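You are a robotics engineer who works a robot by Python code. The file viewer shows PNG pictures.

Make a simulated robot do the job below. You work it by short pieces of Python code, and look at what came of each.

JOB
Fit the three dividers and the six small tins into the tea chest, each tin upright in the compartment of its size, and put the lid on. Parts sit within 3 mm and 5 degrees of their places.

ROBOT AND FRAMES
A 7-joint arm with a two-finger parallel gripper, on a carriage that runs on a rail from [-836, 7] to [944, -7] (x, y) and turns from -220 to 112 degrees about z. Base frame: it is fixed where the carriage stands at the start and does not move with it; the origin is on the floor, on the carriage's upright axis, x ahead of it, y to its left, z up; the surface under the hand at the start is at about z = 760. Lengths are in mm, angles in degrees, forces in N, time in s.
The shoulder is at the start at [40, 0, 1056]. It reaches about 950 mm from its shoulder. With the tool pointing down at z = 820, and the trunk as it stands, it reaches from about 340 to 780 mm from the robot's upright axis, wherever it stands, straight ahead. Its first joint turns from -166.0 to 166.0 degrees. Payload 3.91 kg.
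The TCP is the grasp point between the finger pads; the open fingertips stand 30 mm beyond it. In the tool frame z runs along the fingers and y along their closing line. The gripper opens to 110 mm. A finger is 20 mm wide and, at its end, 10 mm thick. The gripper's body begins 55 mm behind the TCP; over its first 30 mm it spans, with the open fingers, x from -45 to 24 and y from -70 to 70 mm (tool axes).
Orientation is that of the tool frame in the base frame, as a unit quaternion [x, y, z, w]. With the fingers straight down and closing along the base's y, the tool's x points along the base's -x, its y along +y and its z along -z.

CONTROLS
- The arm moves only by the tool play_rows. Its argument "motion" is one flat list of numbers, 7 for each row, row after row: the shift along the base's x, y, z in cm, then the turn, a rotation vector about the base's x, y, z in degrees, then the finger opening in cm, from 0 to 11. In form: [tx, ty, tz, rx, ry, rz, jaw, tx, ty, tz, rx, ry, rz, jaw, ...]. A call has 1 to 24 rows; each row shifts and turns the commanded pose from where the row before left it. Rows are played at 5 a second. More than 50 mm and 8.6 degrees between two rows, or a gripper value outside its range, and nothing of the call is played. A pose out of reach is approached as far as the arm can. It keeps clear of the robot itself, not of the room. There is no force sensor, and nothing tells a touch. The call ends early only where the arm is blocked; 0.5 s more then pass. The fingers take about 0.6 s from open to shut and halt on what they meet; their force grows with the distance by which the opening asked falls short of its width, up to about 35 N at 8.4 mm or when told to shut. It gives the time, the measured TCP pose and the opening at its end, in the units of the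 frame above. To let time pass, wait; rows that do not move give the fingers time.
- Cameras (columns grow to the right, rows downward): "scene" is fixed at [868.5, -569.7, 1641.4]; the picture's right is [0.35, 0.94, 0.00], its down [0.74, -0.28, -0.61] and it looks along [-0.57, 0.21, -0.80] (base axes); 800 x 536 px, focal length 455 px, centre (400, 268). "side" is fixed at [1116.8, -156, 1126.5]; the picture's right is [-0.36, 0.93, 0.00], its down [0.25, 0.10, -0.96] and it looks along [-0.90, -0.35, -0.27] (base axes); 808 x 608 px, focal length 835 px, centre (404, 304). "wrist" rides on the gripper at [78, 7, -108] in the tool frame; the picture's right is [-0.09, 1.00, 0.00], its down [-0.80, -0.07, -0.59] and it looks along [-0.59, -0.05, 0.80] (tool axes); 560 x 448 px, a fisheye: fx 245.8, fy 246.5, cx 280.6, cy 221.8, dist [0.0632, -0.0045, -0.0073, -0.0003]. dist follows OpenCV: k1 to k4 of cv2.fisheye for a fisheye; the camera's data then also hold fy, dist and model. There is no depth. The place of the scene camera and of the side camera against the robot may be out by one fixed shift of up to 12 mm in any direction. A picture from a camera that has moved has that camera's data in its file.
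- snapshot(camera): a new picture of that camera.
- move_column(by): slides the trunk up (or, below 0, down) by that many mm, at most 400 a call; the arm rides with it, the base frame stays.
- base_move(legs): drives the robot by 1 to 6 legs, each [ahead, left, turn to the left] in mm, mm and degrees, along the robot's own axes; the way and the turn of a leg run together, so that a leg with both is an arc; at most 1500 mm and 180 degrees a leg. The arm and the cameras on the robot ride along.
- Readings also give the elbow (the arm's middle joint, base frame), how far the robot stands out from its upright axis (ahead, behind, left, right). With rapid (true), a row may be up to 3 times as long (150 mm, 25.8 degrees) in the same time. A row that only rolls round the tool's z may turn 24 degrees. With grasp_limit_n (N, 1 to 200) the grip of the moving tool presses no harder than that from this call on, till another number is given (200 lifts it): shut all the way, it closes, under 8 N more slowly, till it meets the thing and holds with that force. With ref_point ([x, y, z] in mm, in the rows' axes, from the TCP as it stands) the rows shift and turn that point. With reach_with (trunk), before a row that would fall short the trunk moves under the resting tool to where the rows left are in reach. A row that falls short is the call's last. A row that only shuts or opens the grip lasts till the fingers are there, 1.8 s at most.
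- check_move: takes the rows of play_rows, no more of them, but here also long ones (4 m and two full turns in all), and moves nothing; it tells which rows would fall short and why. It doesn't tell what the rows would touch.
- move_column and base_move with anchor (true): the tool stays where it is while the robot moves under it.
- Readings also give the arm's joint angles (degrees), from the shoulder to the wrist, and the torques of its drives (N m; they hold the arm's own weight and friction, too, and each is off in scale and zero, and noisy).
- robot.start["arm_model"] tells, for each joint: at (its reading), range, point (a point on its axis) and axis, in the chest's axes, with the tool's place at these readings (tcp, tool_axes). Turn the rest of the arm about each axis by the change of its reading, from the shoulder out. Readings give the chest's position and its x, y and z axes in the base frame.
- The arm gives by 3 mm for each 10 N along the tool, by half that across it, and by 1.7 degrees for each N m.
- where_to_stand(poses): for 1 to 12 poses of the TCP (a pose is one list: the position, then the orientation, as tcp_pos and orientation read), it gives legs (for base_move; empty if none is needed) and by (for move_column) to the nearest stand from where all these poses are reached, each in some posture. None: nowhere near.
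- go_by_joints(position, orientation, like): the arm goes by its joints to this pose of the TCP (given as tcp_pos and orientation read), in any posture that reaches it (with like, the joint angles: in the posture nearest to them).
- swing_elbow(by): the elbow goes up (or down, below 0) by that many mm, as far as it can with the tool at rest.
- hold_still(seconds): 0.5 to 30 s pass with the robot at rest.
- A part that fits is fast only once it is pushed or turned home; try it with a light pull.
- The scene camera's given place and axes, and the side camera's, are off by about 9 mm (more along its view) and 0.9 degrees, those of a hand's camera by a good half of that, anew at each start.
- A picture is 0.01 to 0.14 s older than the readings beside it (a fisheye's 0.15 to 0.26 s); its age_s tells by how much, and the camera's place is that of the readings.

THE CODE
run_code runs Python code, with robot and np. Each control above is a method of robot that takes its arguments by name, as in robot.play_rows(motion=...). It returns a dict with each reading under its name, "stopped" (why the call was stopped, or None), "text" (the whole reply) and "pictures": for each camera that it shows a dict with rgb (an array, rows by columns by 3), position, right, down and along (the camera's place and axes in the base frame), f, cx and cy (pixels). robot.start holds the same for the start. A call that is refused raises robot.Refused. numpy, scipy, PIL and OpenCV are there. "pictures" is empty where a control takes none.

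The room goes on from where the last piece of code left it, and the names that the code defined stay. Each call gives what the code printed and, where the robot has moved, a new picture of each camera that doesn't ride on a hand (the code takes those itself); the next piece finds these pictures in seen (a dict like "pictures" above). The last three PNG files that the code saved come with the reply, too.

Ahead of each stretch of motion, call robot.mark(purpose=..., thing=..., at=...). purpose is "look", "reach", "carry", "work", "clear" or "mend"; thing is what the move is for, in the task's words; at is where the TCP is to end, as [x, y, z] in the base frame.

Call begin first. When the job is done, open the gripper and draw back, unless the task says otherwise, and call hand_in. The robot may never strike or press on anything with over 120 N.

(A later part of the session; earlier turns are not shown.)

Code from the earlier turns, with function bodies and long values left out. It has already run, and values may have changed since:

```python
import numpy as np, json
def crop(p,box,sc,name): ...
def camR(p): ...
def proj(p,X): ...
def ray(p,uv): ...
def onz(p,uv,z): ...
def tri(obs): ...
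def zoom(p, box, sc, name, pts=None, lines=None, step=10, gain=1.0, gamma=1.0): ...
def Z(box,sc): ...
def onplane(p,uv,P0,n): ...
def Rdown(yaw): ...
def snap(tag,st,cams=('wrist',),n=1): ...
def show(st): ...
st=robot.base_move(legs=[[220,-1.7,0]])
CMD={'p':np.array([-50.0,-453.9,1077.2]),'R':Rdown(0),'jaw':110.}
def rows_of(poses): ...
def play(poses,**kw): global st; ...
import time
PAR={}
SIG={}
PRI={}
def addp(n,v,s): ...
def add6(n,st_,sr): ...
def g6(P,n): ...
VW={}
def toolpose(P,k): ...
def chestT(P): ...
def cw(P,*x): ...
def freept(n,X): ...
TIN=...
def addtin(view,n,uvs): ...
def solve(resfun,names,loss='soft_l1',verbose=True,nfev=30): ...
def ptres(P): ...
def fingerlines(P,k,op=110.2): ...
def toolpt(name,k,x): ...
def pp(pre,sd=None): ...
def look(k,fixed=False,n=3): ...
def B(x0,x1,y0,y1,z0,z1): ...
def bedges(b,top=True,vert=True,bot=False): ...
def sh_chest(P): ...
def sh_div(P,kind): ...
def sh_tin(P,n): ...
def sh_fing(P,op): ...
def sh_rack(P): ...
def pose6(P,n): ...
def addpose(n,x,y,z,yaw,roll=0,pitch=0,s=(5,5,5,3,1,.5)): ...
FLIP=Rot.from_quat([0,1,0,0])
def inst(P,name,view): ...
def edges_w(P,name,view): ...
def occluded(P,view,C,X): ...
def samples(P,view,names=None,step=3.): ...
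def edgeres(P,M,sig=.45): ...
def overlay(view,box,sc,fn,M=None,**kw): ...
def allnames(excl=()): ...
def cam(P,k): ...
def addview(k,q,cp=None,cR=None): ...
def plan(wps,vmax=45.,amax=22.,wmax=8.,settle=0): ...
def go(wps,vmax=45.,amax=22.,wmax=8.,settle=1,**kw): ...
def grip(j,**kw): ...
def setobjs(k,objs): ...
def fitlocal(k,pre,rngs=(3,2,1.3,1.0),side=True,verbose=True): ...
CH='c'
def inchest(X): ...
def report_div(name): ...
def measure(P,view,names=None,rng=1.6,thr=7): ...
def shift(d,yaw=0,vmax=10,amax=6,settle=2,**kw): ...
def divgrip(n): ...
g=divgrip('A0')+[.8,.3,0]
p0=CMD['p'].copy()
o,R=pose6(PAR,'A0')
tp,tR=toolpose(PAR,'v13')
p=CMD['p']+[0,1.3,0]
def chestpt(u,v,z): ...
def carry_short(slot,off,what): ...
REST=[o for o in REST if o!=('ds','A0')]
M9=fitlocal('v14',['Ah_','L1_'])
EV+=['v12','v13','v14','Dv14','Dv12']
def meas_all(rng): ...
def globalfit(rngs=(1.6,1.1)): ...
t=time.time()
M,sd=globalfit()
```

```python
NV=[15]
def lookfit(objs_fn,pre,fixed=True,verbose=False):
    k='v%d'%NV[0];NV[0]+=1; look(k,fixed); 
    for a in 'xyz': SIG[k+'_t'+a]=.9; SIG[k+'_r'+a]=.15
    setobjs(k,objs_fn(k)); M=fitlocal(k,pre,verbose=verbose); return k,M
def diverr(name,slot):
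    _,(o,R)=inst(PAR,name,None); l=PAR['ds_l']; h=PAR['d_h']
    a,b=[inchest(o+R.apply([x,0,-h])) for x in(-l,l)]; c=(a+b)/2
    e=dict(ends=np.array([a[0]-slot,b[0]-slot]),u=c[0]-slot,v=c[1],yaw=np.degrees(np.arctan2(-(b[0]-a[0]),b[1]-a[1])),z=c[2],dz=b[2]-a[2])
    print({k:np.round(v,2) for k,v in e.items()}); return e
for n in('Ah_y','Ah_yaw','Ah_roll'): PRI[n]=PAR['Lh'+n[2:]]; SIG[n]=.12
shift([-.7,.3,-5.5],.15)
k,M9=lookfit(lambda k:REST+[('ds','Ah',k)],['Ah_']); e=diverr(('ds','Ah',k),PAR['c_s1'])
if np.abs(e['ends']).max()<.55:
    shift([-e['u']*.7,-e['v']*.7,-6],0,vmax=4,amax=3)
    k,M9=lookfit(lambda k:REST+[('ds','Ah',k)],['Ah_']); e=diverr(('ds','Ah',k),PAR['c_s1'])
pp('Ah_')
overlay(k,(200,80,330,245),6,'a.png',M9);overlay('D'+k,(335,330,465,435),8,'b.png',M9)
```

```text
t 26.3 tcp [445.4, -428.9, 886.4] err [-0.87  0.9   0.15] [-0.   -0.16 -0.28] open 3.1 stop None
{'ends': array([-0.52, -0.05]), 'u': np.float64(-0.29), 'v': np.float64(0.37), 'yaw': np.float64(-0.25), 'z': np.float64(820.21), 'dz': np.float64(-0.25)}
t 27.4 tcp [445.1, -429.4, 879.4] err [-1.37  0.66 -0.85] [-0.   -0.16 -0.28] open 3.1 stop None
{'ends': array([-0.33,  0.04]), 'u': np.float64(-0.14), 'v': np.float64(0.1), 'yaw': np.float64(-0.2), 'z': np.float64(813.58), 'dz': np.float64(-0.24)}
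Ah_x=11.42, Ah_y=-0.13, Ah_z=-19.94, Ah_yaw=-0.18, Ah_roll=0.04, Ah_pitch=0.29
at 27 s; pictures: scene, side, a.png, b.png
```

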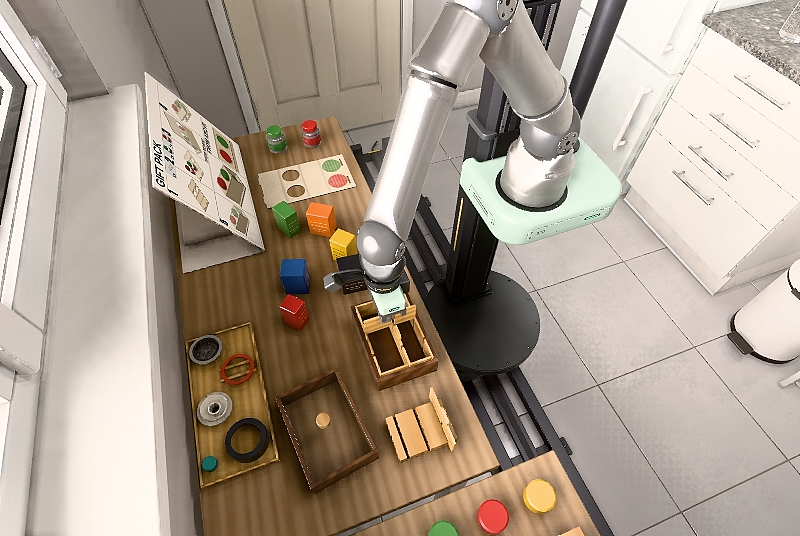

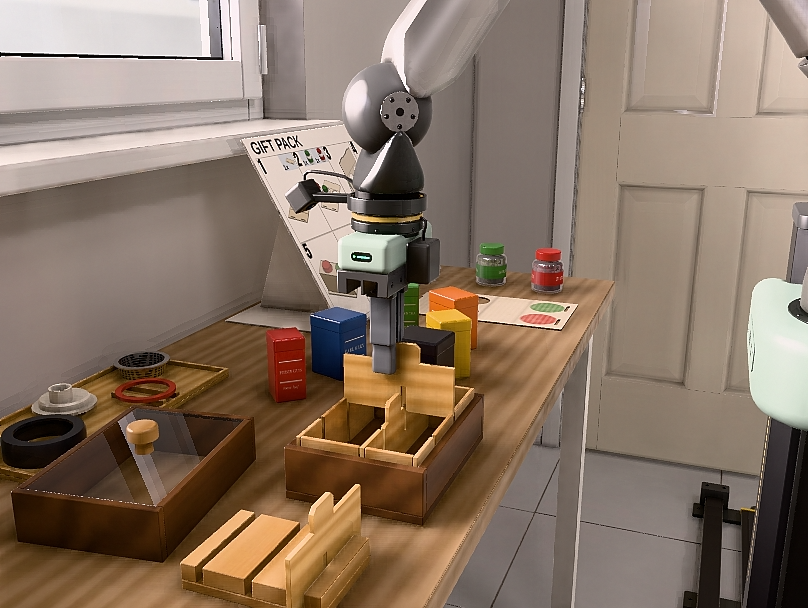

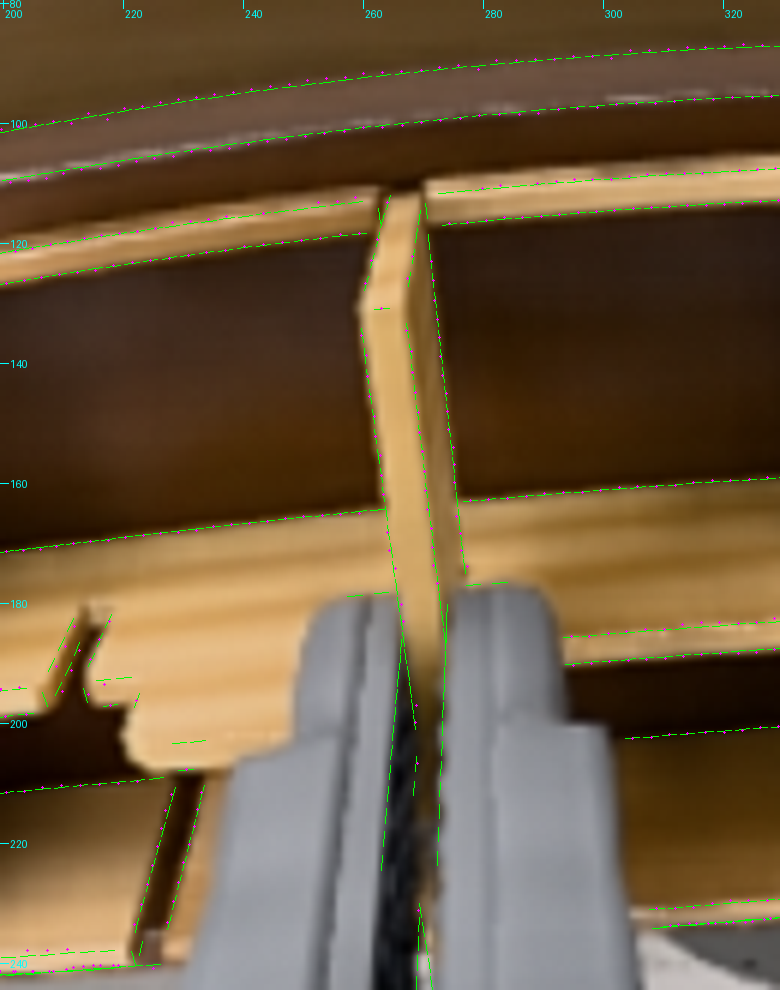

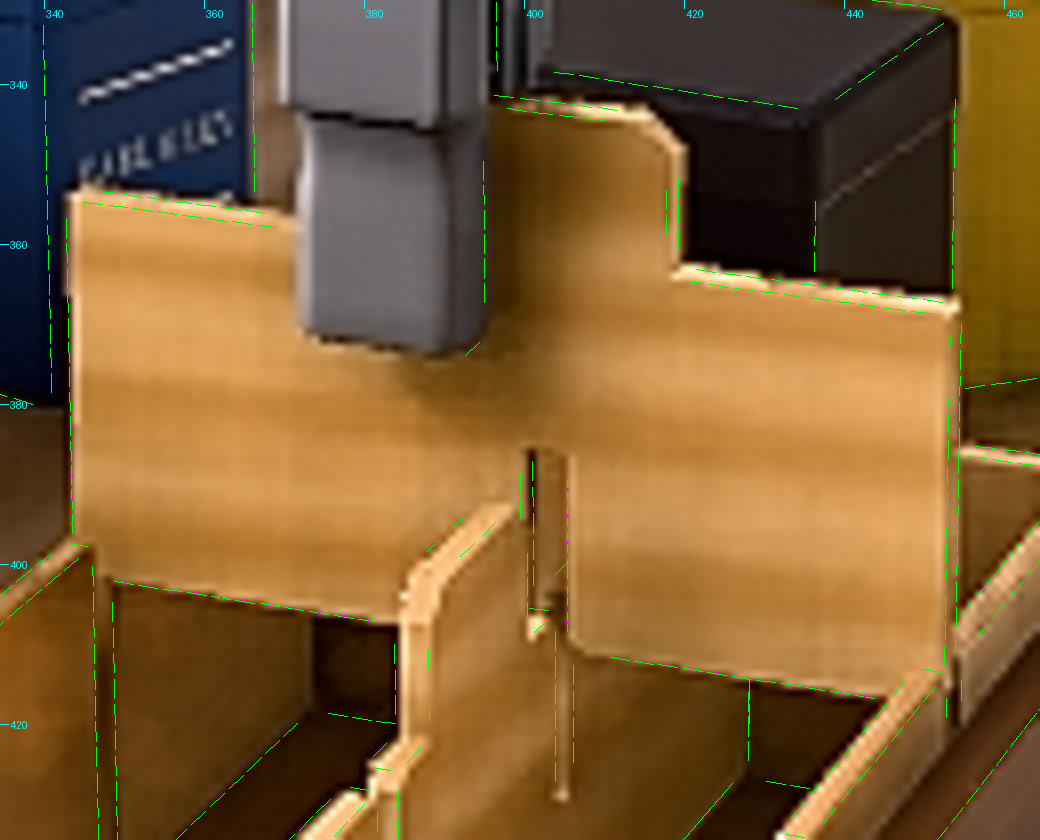

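```python
shift([.1,-.1,-24],0,vmax=8,amax=4,settle=1)
k,M9=lookfit(lambda k:REST+[('ds','Ah',k)],['Ah_']); e=diverr(('ds','Ah',k),PAR['c_s1'])
if e['z']<791 and abs(e['dz'])<1.2:
    shift([-e['u']*.5,-e['v']*.5,PAR['c_zf']-e['z']+.2],0,vmax=8,amax=4)
    k,M9=lookfit(lambda k:REST+[('ds','Ah',k)],['Ah_']); e=diverr(('ds','Ah',k),PAR['c_s1'])
pp('Ah_');print(st['joint torques'])
overlay(k,(120,60,400,270),4,'a.png',M9);overlay('D'+k,(275,340,495,530),5,'b.png',M9)
```

```text
t 28.7 tcp [445.6, -430.7, 857.2] err [-0.97 -0.54  0.95] [-0.   -0.16 -0.28] open 3.1 stop None
{'ends': array([0.04, 0.36]), 'u': np.float64(0.2), 'v': np.float64(0.12), 'yaw': np.float64(-0.17), 'z': np.float64(790.28), 'dz': np.float64(-1.0)}
t 30.0 tcp [445.9, -430.9, 837.4] err [-0.57 -0.68  0.23] [-0.   -0.16 -0.2 ] open 3.1 stop None
{'ends': array([-0.44, -0.24]), 'u': np.float64(-0.34), 'v': np.float64(-0.12), 'yaw': np.float64(-0.11), 'z': np.float64(770.51), 'dz': np.float64(0.47)}
Ah_x=10.87, Ah_y=-0.11, Ah_z=-20.57, Ah_yaw=-0.12, Ah_roll=0.02, Ah_pitch=-0.18
[0.42, -23.52, 3.09, -3.42, 0.03, 0.09, -0.06]
at 30 s; pictures: scene, side, a.png, b.png
```

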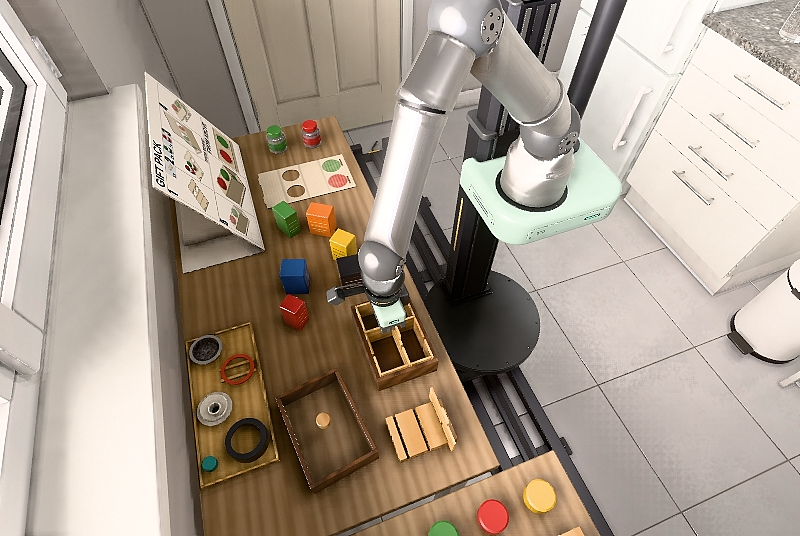

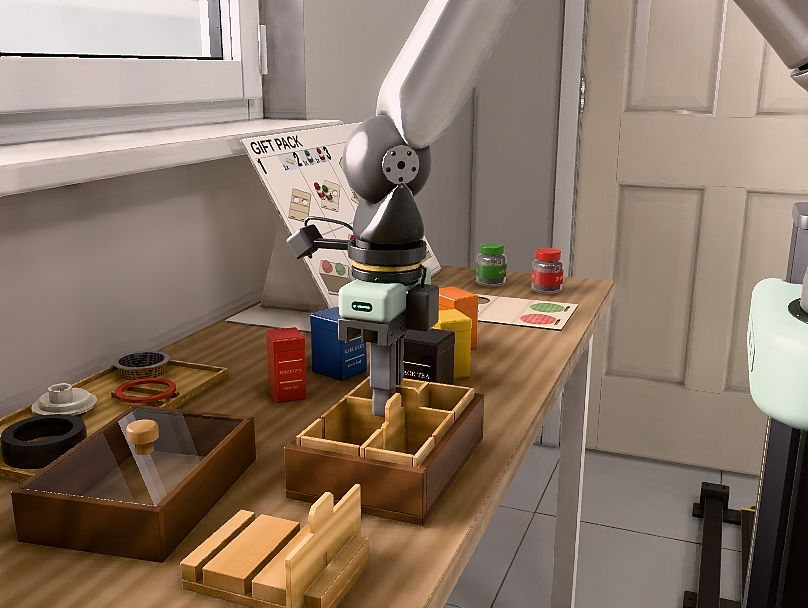

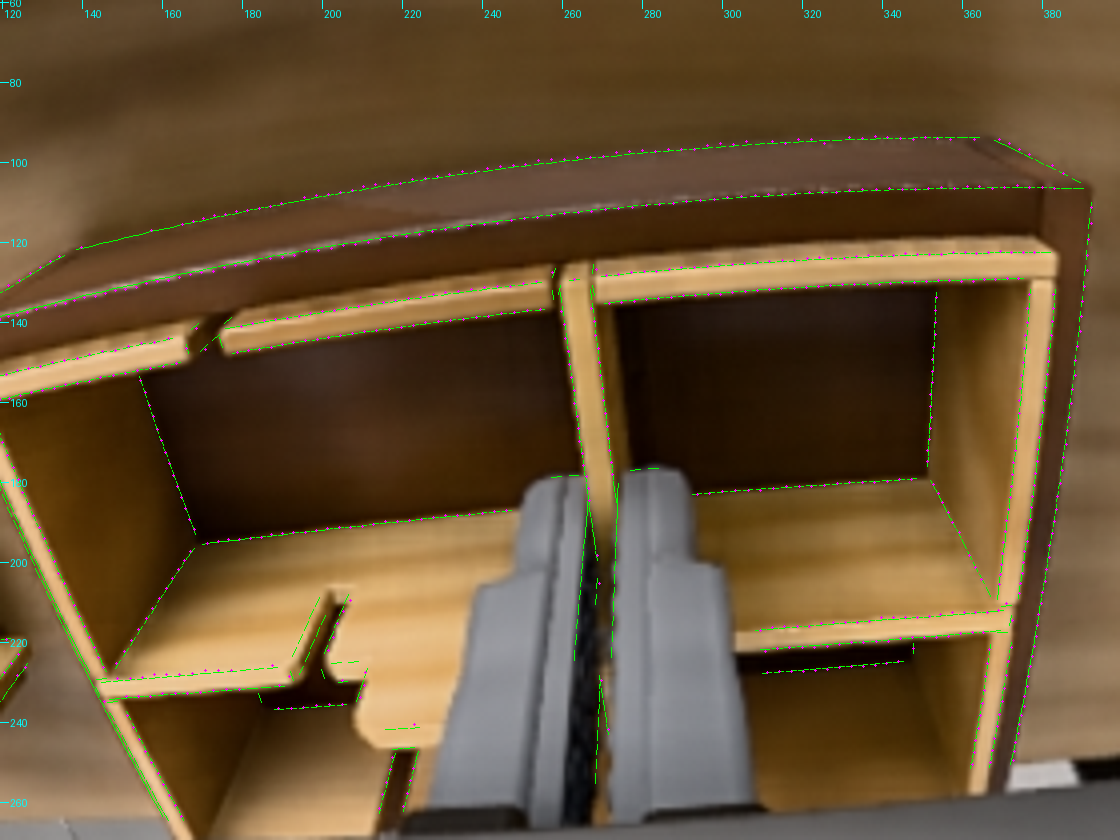

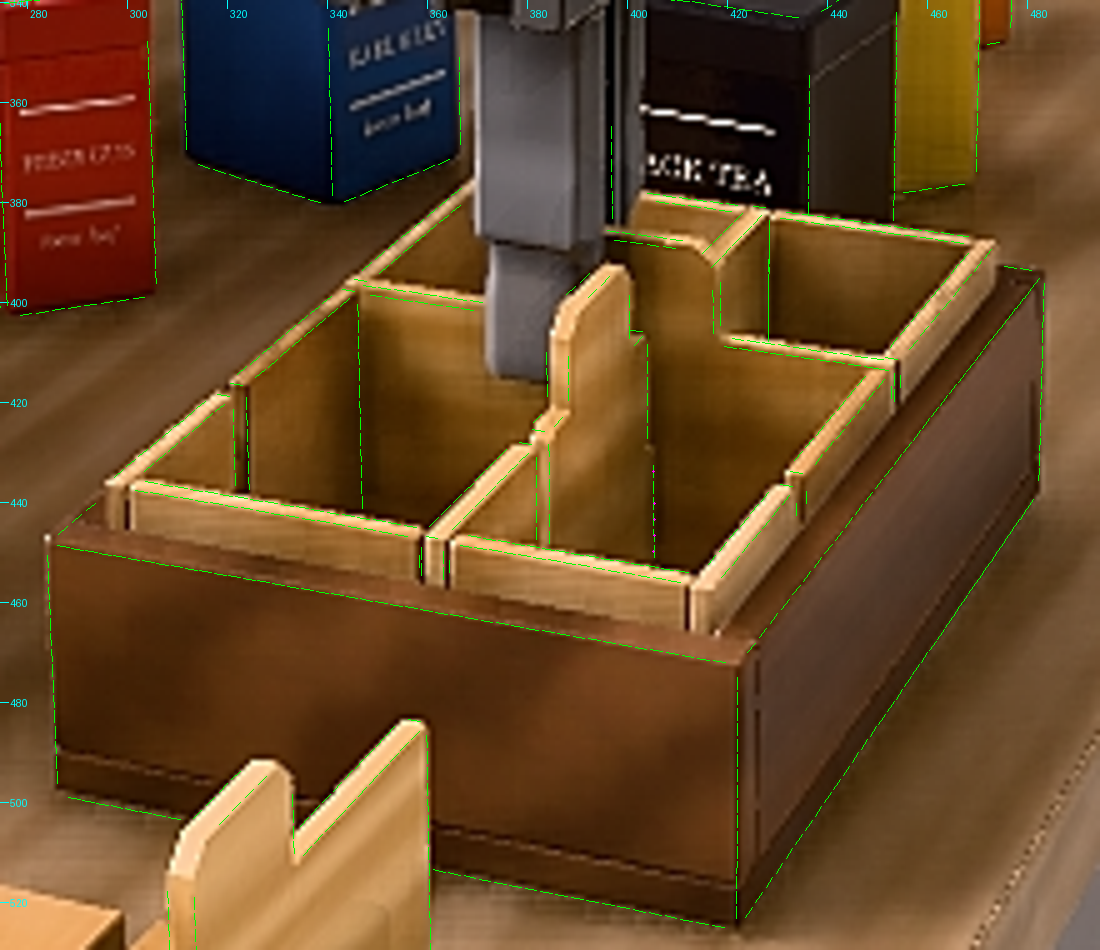

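```python
_,(o,R)=inst(PAR,('ds','Ah',k),None)
addpose('A1',o[0],o[1],PAR['c_zf']+PAR['d_h'],PAR['c_yaw']+90,s=(1,1,1,.5,1,.3))
REST=REST+[('ds','A1')]
robot.mark(purpose='clear',thing='first short divider',at=[float(CMD['p'][0]),float(CMD['p'][1]),880.])
grip(24)
g=divgrip('B0')+[.6,1.2,0]; print(g)
robot.mark(purpose='reach',thing='second short divider',at=[float(x) for x in g])
p0=CMD['p'].copy(); y0=PAR['c_yaw']+90; y1=PAR['B0_yaw']
go([(p0+[0,0,34],None,None),(p0+[10,2,48],Rdown(y0-5),None),(g+[-10,-2,50],Rdown(y1+3),None),(g+[0,0,36],Rdown(y1),None),(g,None,None)],vmax=36,amax=12,wmax=8.3,settle=2)
k,M9=lookfit(lambda k:REST,[])
o,R=pose6(PAR,'B0');tp,tR=toolpose(PAR,k);relB=R.inv().apply(tp-o);print(tp-CMD['p'],(tR*FLIP).as_euler('xyz',degrees=True),'rel',relB)
overlay(k,(140,0,420,270),4,'a.png',M9)
```

```text
t 30.6 tcp [445.9, -430.9, 837.4] err [-0.57 -0.68  0.23] [-0.   -0.16 -0.2 ] open 24.3 stop None
[ 641.6  -393.23  834.89]
t 34.3 tcp [640.8, -392.6, 835.3] err [-0.8   0.63  0.41] [0.23 0.11 0.17] open 24.3 stop None
[-1.83 -1.26  0.76] [ 0.27 -0.15 -0.73] rel [-11.43  -0.08  19.76]
at 34 s; pictures: scene, side, a.png
```

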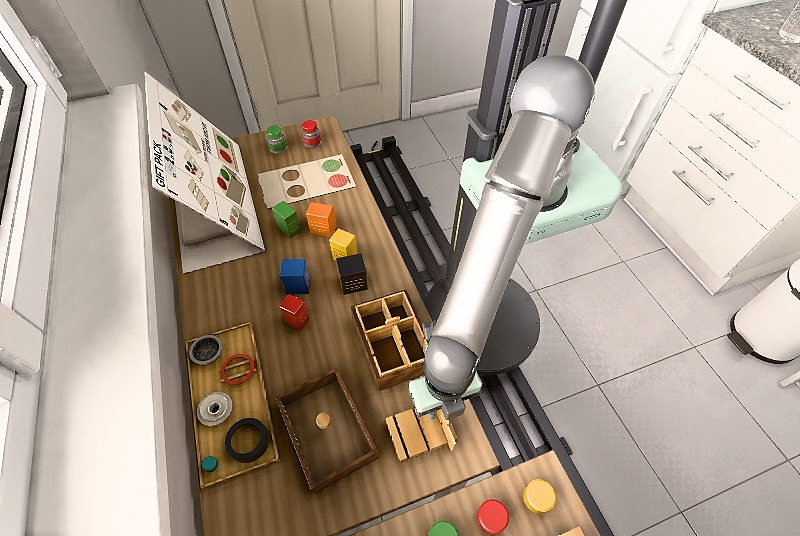

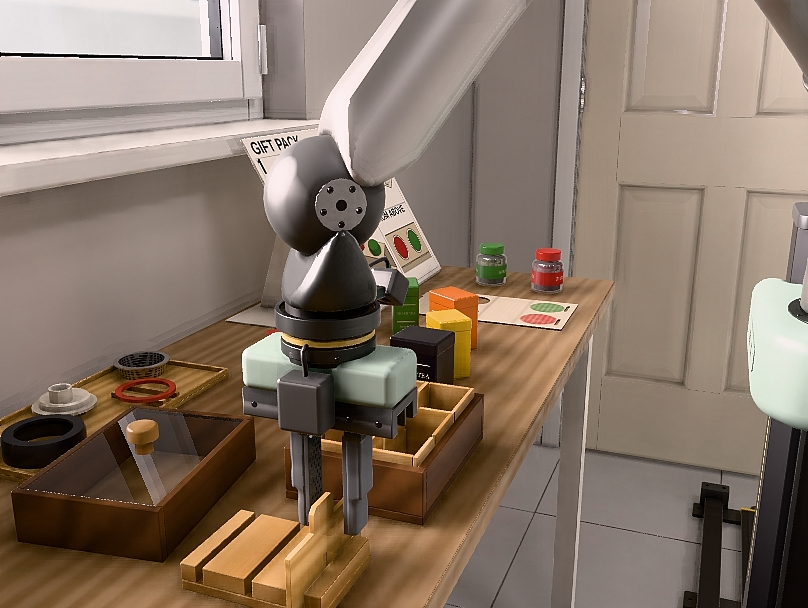

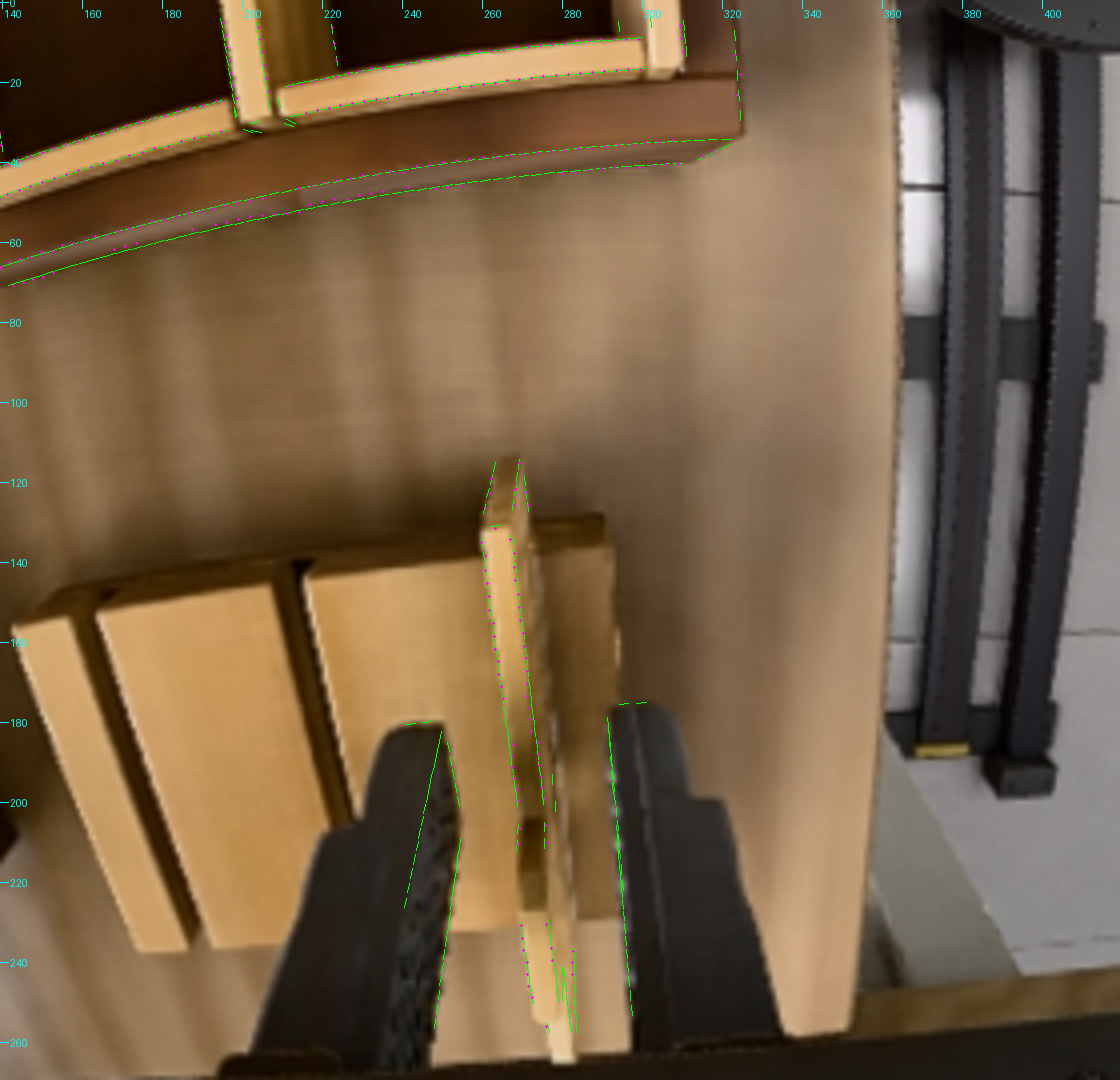

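```python
grip(0)
carry_short(PAR['c_s2']-.2,-11.0,'second short divider')
addpose('Bh',11.4,PAR['Lh_y'],-20,PAR['Lh_yaw'],s=(2,.15,2,.15,.15,.6))
REST=[o for o in REST if o!=('ds','B0')]
k,M9=lookfit(lambda k:REST+[('ds','Bh',k)],['Bh_','A1_','L1_'],verbose=True); e=diverr(('ds','Bh',k),PAR['c_s2'])
report_div(('dl','L1'));report_div(('ds','A1'))
overlay(k,(170,70,420,260),4.5,'a.png',M9);overlay('D'+k,(305,340,455,460),7,'b.png',M9)
```

```text
t 34.9 tcp [640.7, -393.2, 835.8] err [-0.9   0.03  0.91] [ 0.11 -0.   -0.4 ] open 3.5 stop None
t 38.6 tcp [498.0, -429.4, 891.8] err [-1.02  1.21  0.82] [-0.08 -0.24 -0.08] open 3.5 stop None
v20 868 rms 0.268
v20_tx=0.39±0.12, v20_rx=0.26±0.06, v20_ty=-0.67±0.09, v20_ry=0.31±0.06, v20_tz=-0.51±0.12, v20_rz=0.08±0.03
Bh_x=12.79±0.14, Bh_y=-0.09±0.08, Bh_z=-19.71±0.17, Bh_yaw=-0.18±0.10, Bh_roll=0.04±0.11, Bh_pitch=0.36±0.18
A1_x=446.21±0.17, A1_y=-419.36±0.25, A1_z=818.54±0.71, A1_yaw=89.77±0.15, A1_roll=0.25±0.38, A1_pitch=0.02±0.28
L1_x=462.06±0.19, L1_y=-413.74±0.12, L1_z=818.64±0.22, L1_yaw=-0.26±0.12, L1_roll=0.20±0.15, L1_pitch=0.38±0.19
{'ends': array([-0.53, -0.44]), 'u': np.float64(-0.49), 'v': np.float64(1.39), 'yaw': np.float64(-0.05), 'z': np.float64(824.42), 'dz': np.float64(0.04)}
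z 0 [array([-80.22,   5.52, 819.17]), array([  0.12,   5.64, 818.64]), array([ 80.45,   5.76, 818.11])]
z -47.074356813667464 [array([-80.53,   5.69, 772.1 ]), array([ -0.19,   5.81, 771.57]), array([ 80.14,   5.93, 771.04])]
euler [0.2  0.38 0.09]
z 0 [array([-15.59, -54.16, 818.56]), array([-15.7 ,  -0.07, 818.54]), array([-15.81,  54.02, 818.52])]
z -47.074356813667464 [array([-15.79, -54.17, 771.49]), array([-15.9 ,  -0.08, 771.47]), array([-16.01,  54.01, 771.45])]
euler [ 0.25  0.02 90.12]
at 39 s; pictures: scene, side, a.png, b.png
```

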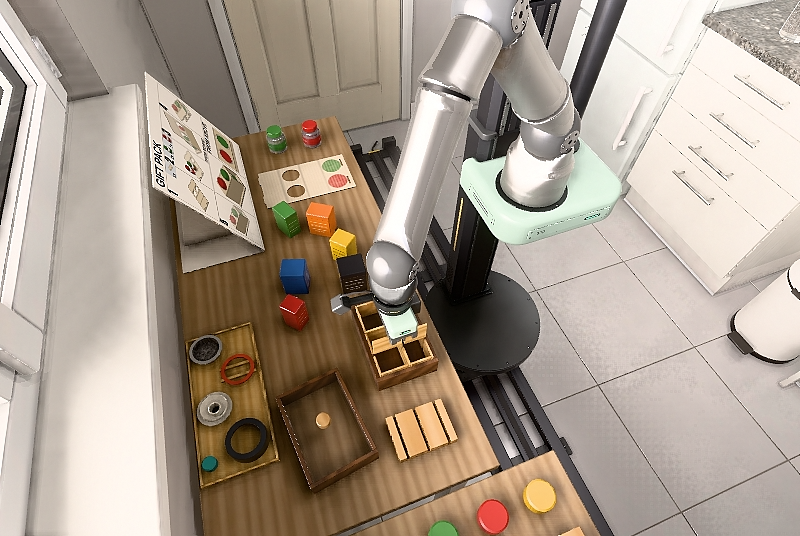

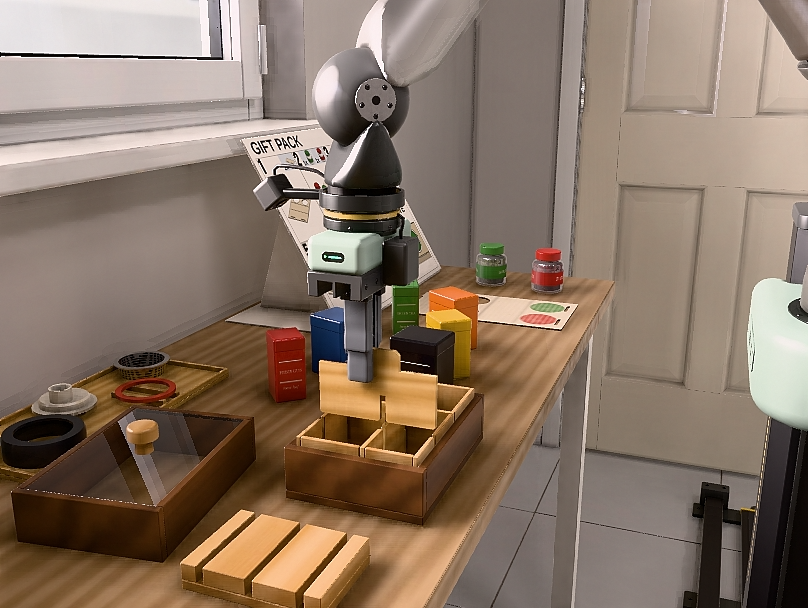

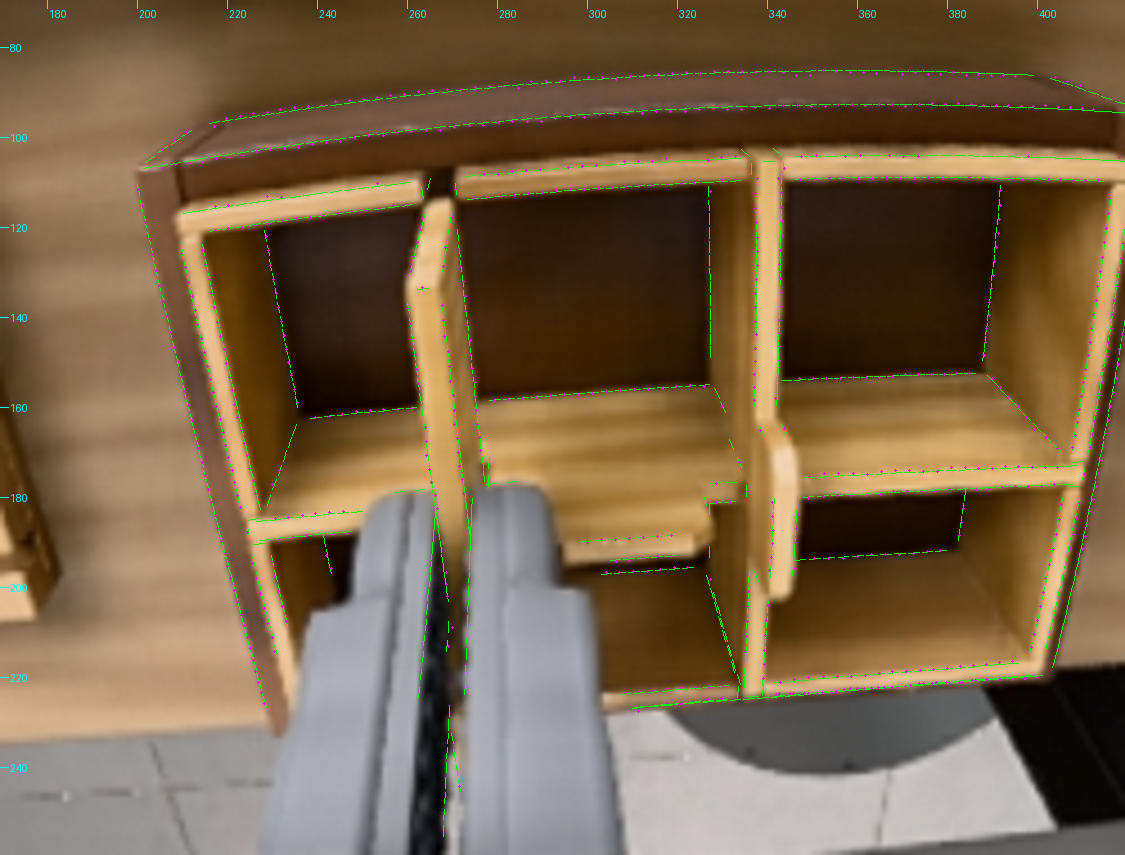

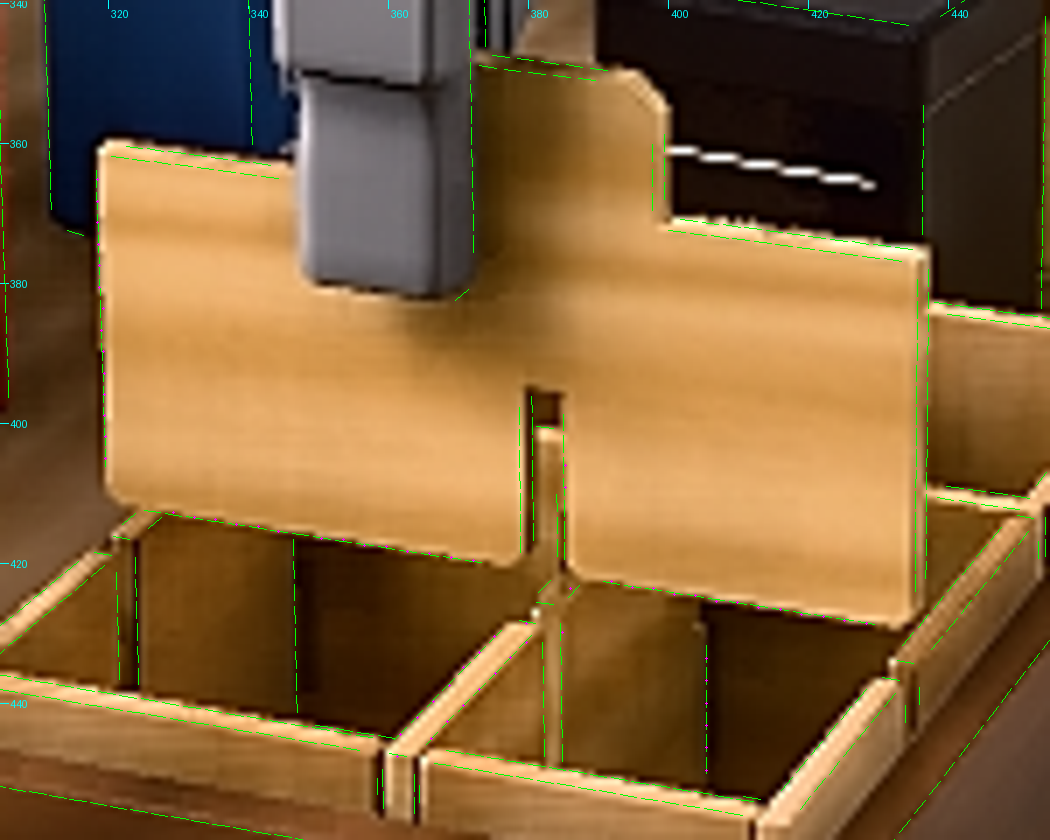

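```python
FB=lambda k:REST+[('ds','Bh',k)]
shift([.4,-1.3,-4.5],0)
k,M9=lookfit(FB,['Bh_']); e=diverr(('ds','Bh',k),PAR['c_s2'])
if np.abs(e['ends']).max()<.55:
    shift([-e['u']*.7,-e['v']*.7,-6],0,vmax=4,amax=3,settle=1)
    k,M9=lookfit(FB,['Bh_']); e=diverr(('ds','Bh',k),PAR['c_s2'])
    if e['z']<815.3 and abs(e['dz'])<1.3:
        shift([-e['u']*.5,-e['v']*.5,-24],0,vmax=8,amax=4,settle=1)
        k,M9=lookfit(FB,['Bh_']); e=diverr(('ds','Bh',k),PAR['c_s2'])
        if e['z']<792 and abs(e['dz'])<1.3:
            shift([-e['u']*.5,-e['v']*.5,PAR['c_zf']-e['z']+.4],0,vmax=8,amax=4,settle=1)
            k,M9=lookfit(FB,['Bh_']); e=diverr(('ds','Bh',k),PAR['c_s2'])
pp('Bh_');print(st['joint torques'])
overlay(k,(170,70,450,270),4,'a.png',M9);overlay('D'+k,(275,340,495,530),5,'b.png',M9)
```

```text
t 39.4 tcp [497.8, -432.3, 887.2] err [-1.62 -0.39  0.72] [-0.08 -0.24 -0.08] open 3.5 stop None
{'ends': array([-0.12,  0.08]), 'u': np.float64(-0.02), 'v': np.float64(-0.65), 'yaw': np.float64(-0.1), 'z': np.float64(820.47), 'dz': np.float64(-0.05)}
t 40.5 tcp [497.2, -432.7, 880.7] err [-2.23 -1.24  0.22] [-0.08 -0.24 -0.08] open 3.5 stop None
{'ends': array([-0.7 , -0.57]), 'u': np.float64(-0.64), 'v': np.float64(0.53), 'yaw': np.float64(-0.07), 'z': np.float64(814.41), 'dz': np.float64(-0.39)}
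t 42.0 tcp [498.6, -432.0, 856.9] err [-1.15 -0.28  0.42] [ 0.08 -0.24 -0.08] open 3.5 stop None
{'ends': array([0.26, 0.34]), 'u': np.float64(0.3), 'v': np.float64(0.6), 'yaw': np.float64(-0.05), 'z': np.float64(789.29), 'dz': np.float64(0.72)}
t 43.1 tcp [498.5, -432.7, 839.7] err [-1.1  -0.68  1.11] [ 0.16 -0.16 -0.08] open 3.5 stop None
{'ends': array([-0.55, -0.54]), 'u': np.float64(-0.55), 'v': np.float64(-0.26), 'yaw': np.float64(-0.0), 'z': np.float64(774.34), 'dz': np.float64(0.18)}
Bh_x=12.49, Bh_y=-0.06, Bh_z=-18.85, Bh_yaw=-0.25, Bh_roll=0.01, Bh_pitch=0.20
[-0.12, -25.13, 2.58, -3.59, -0.14, -0.13, 0.07]
at 43 s; pictures: scene, side, a.png, b.png
```

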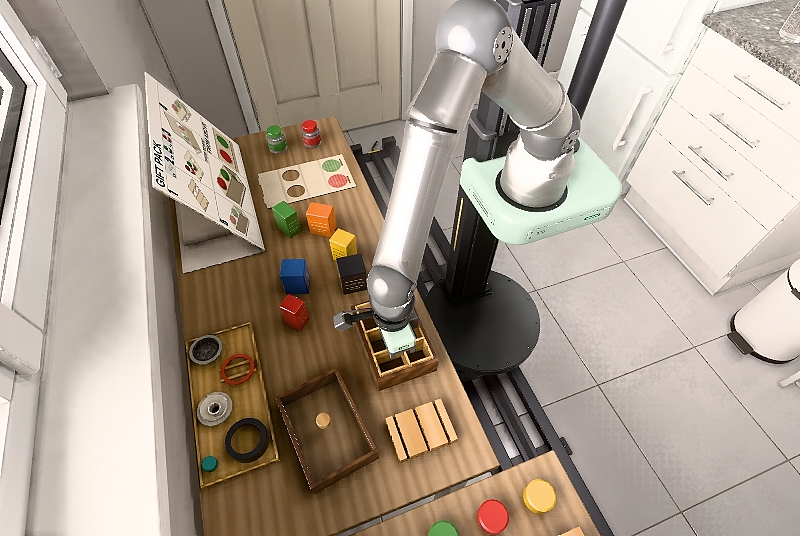

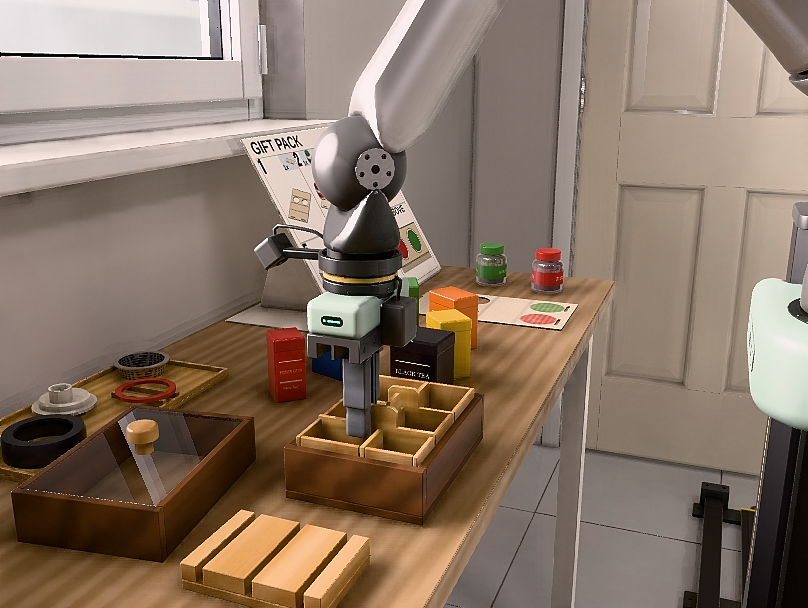

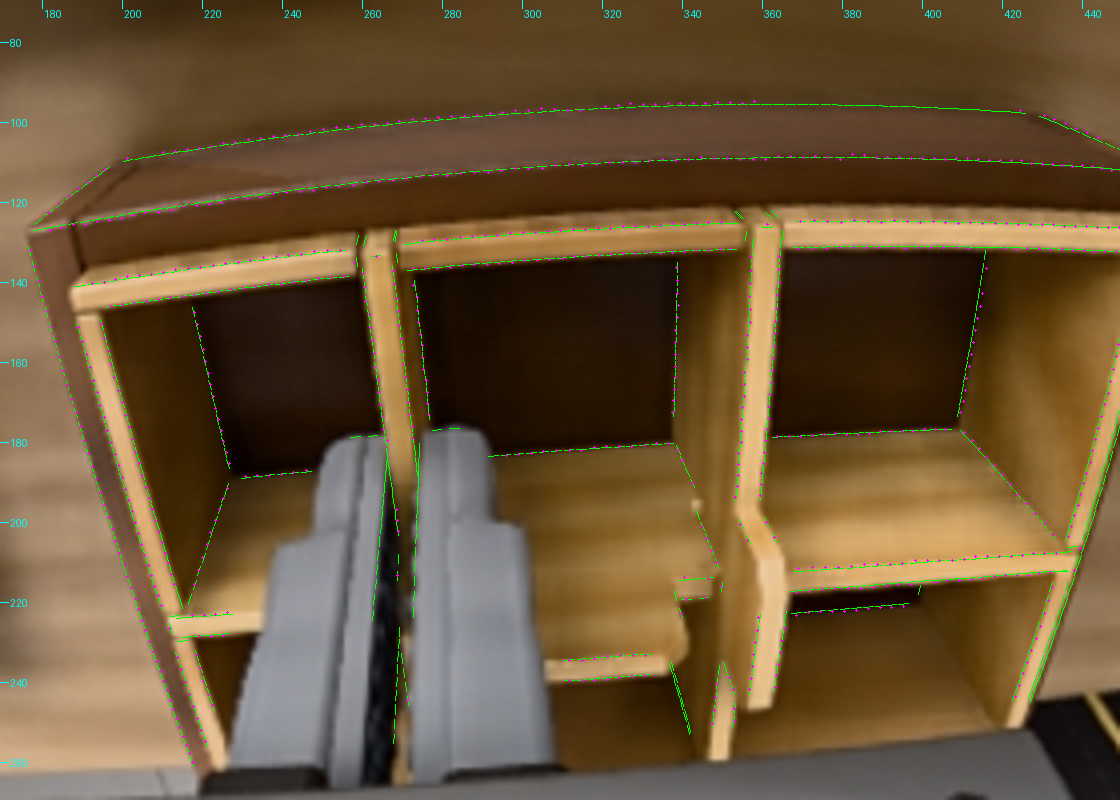

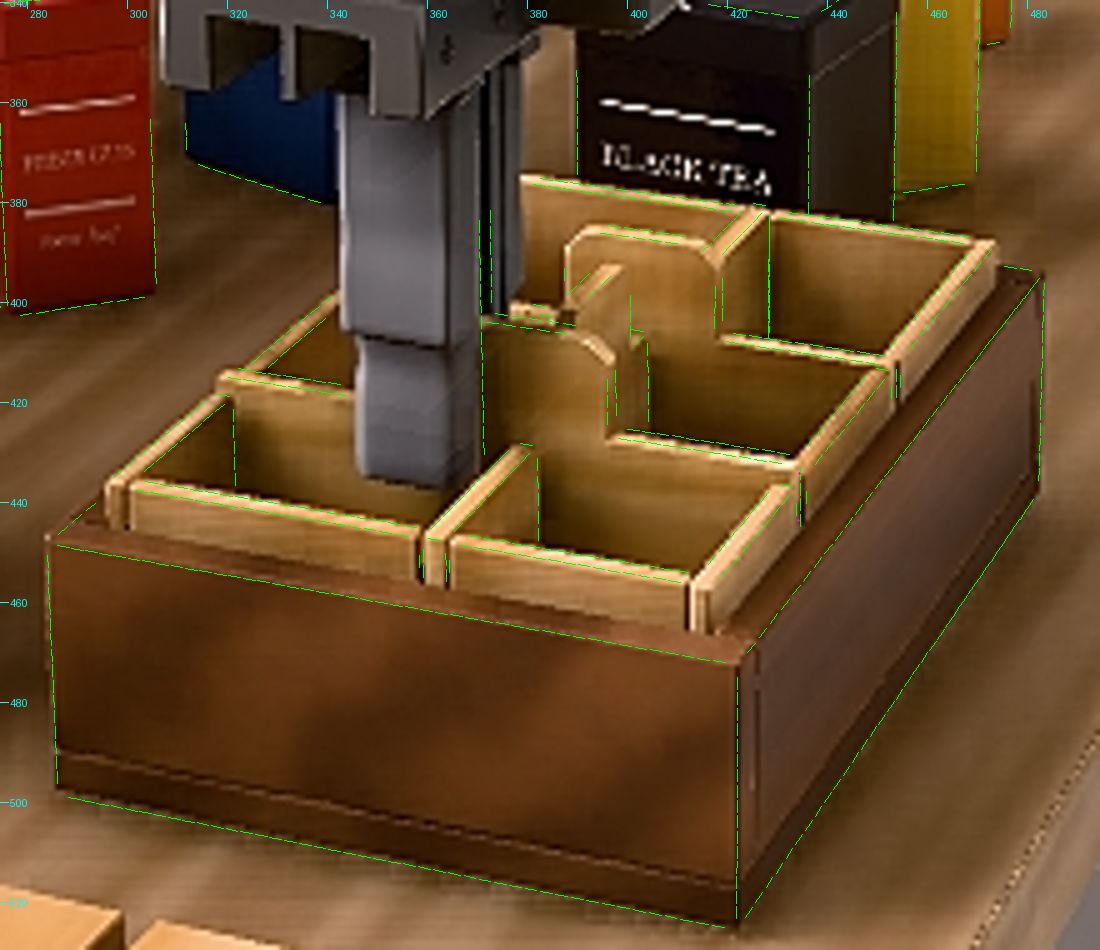

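```python
shift([.3,.1,-2.2],0,settle=1)
cS=cam(PAR,'S0');cD=cam(PAR,'D0')
for n,a,b in[('top near',(152,189),(242,140)),('top far',(146,73),(365,122)),('bot far',(235,140),(441,270))]: print(n,tri([(cS,a),(cD,b)]))
print('bot near',onz(cS,(265,250),763),onz(cam(PAR,'v2'),(169,146),763))
for n,(l,w) in {'green':(51.5,34.4),'orange':(39.6,56.4),'yellow':(45.3,39.6),'black':(51.5,56.4),'blue':(45.3,51.5),'red':(39.6,34.4)}.items():
    PAR[n+'_l']=PRI[n+'_l']=l;PAR[n+'_w']=PRI[n+'_w']=w;SIG[n+'_l']=SIG[n+'_w']=.5
TN=[('tin0',n) for n in TIN]
for rng in(2,1.3):
    Mt=sum([measure(PAR,v,TN,rng=rng) for v in['v1','v2','v3','v14','D0']],[])
    sd=solve(lambda P:np.r_[edgeres(P,Mt,.7)],[n for n in PAR if n.startswith(tuple(x+'_' for x in TIN)+('t_',))],nfev=5)
for n in list(TIN)+['t_']: pp(n,sd)
overlay('v3',(130,15,380,260),4.5,'a.png',Mt,gamma=.7);overlay('v2',(150,60,360,275),5,'b.png',Mt,gamma=.7);overlay('D0',(255,265,495,410),5,'c.png',Mt,gamma=.7)
```

```text
t 43.6 tcp [497.1, -432.7, 837.7] err [-2.8  -0.78  1.31] [-0.08 -0.24 -0.24] open 3.5 stop None
top near (array([ 118.84, -774.32, 1022.98]), [array([ 1.27, -1.59]), array([-2.61,  1.07])])
top far (array([-298.19, -768.25, 1024.52]), [array([ 0.14, -0.18]), array([-0.27,  0.14])])
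bot far (array([-339.15, -630.55,  754.92]), [array([-0.79,  1.02]), array([ 1.82, -0.97])])
bot near [ 117.2 -623.4  763. ] [ 121.61 -625.47  763.  ]
green_x=71.35±0.16, green_y=-552.75±0.12, green_yaw=24.06±0.37, green_l=51.68±0.28, green_w=33.83±0.20
orange_x=102.63±0.13, orange_y=-473.36±0.13, orange_yaw=-34.52±0.33, orange_l=39.04±0.18, orange_w=56.14±0.27
yellow_x=204.99±0.10, yellow_y=-447.85±0.08, yellow_yaw=41.80±0.27, yellow_l=45.85±0.19, yellow_w=39.88±0.14
black_x=286.13±0.08, black_y=-451.72±0.08, black_yaw=-5.49±0.20, black_l=50.23±0.15, black_w=56.60±0.16
blue_x=248.09±0.10, blue_y=-571.98±0.10, blue_yaw=-18.83±0.26, blue_l=45.81±0.18, blue_w=50.08±0.20
red_x=338.13±0.22, red_y=-595.06±0.14, red_yaw=41.81±0.44, red_l=39.69±0.34, red_w=34.62±0.24
t_z=834.48±0.07, t_h=72.54±0.17, t_e=0.42±0.06
at 44 s; pictures: scene, side, a.png, b.png, c.png
```

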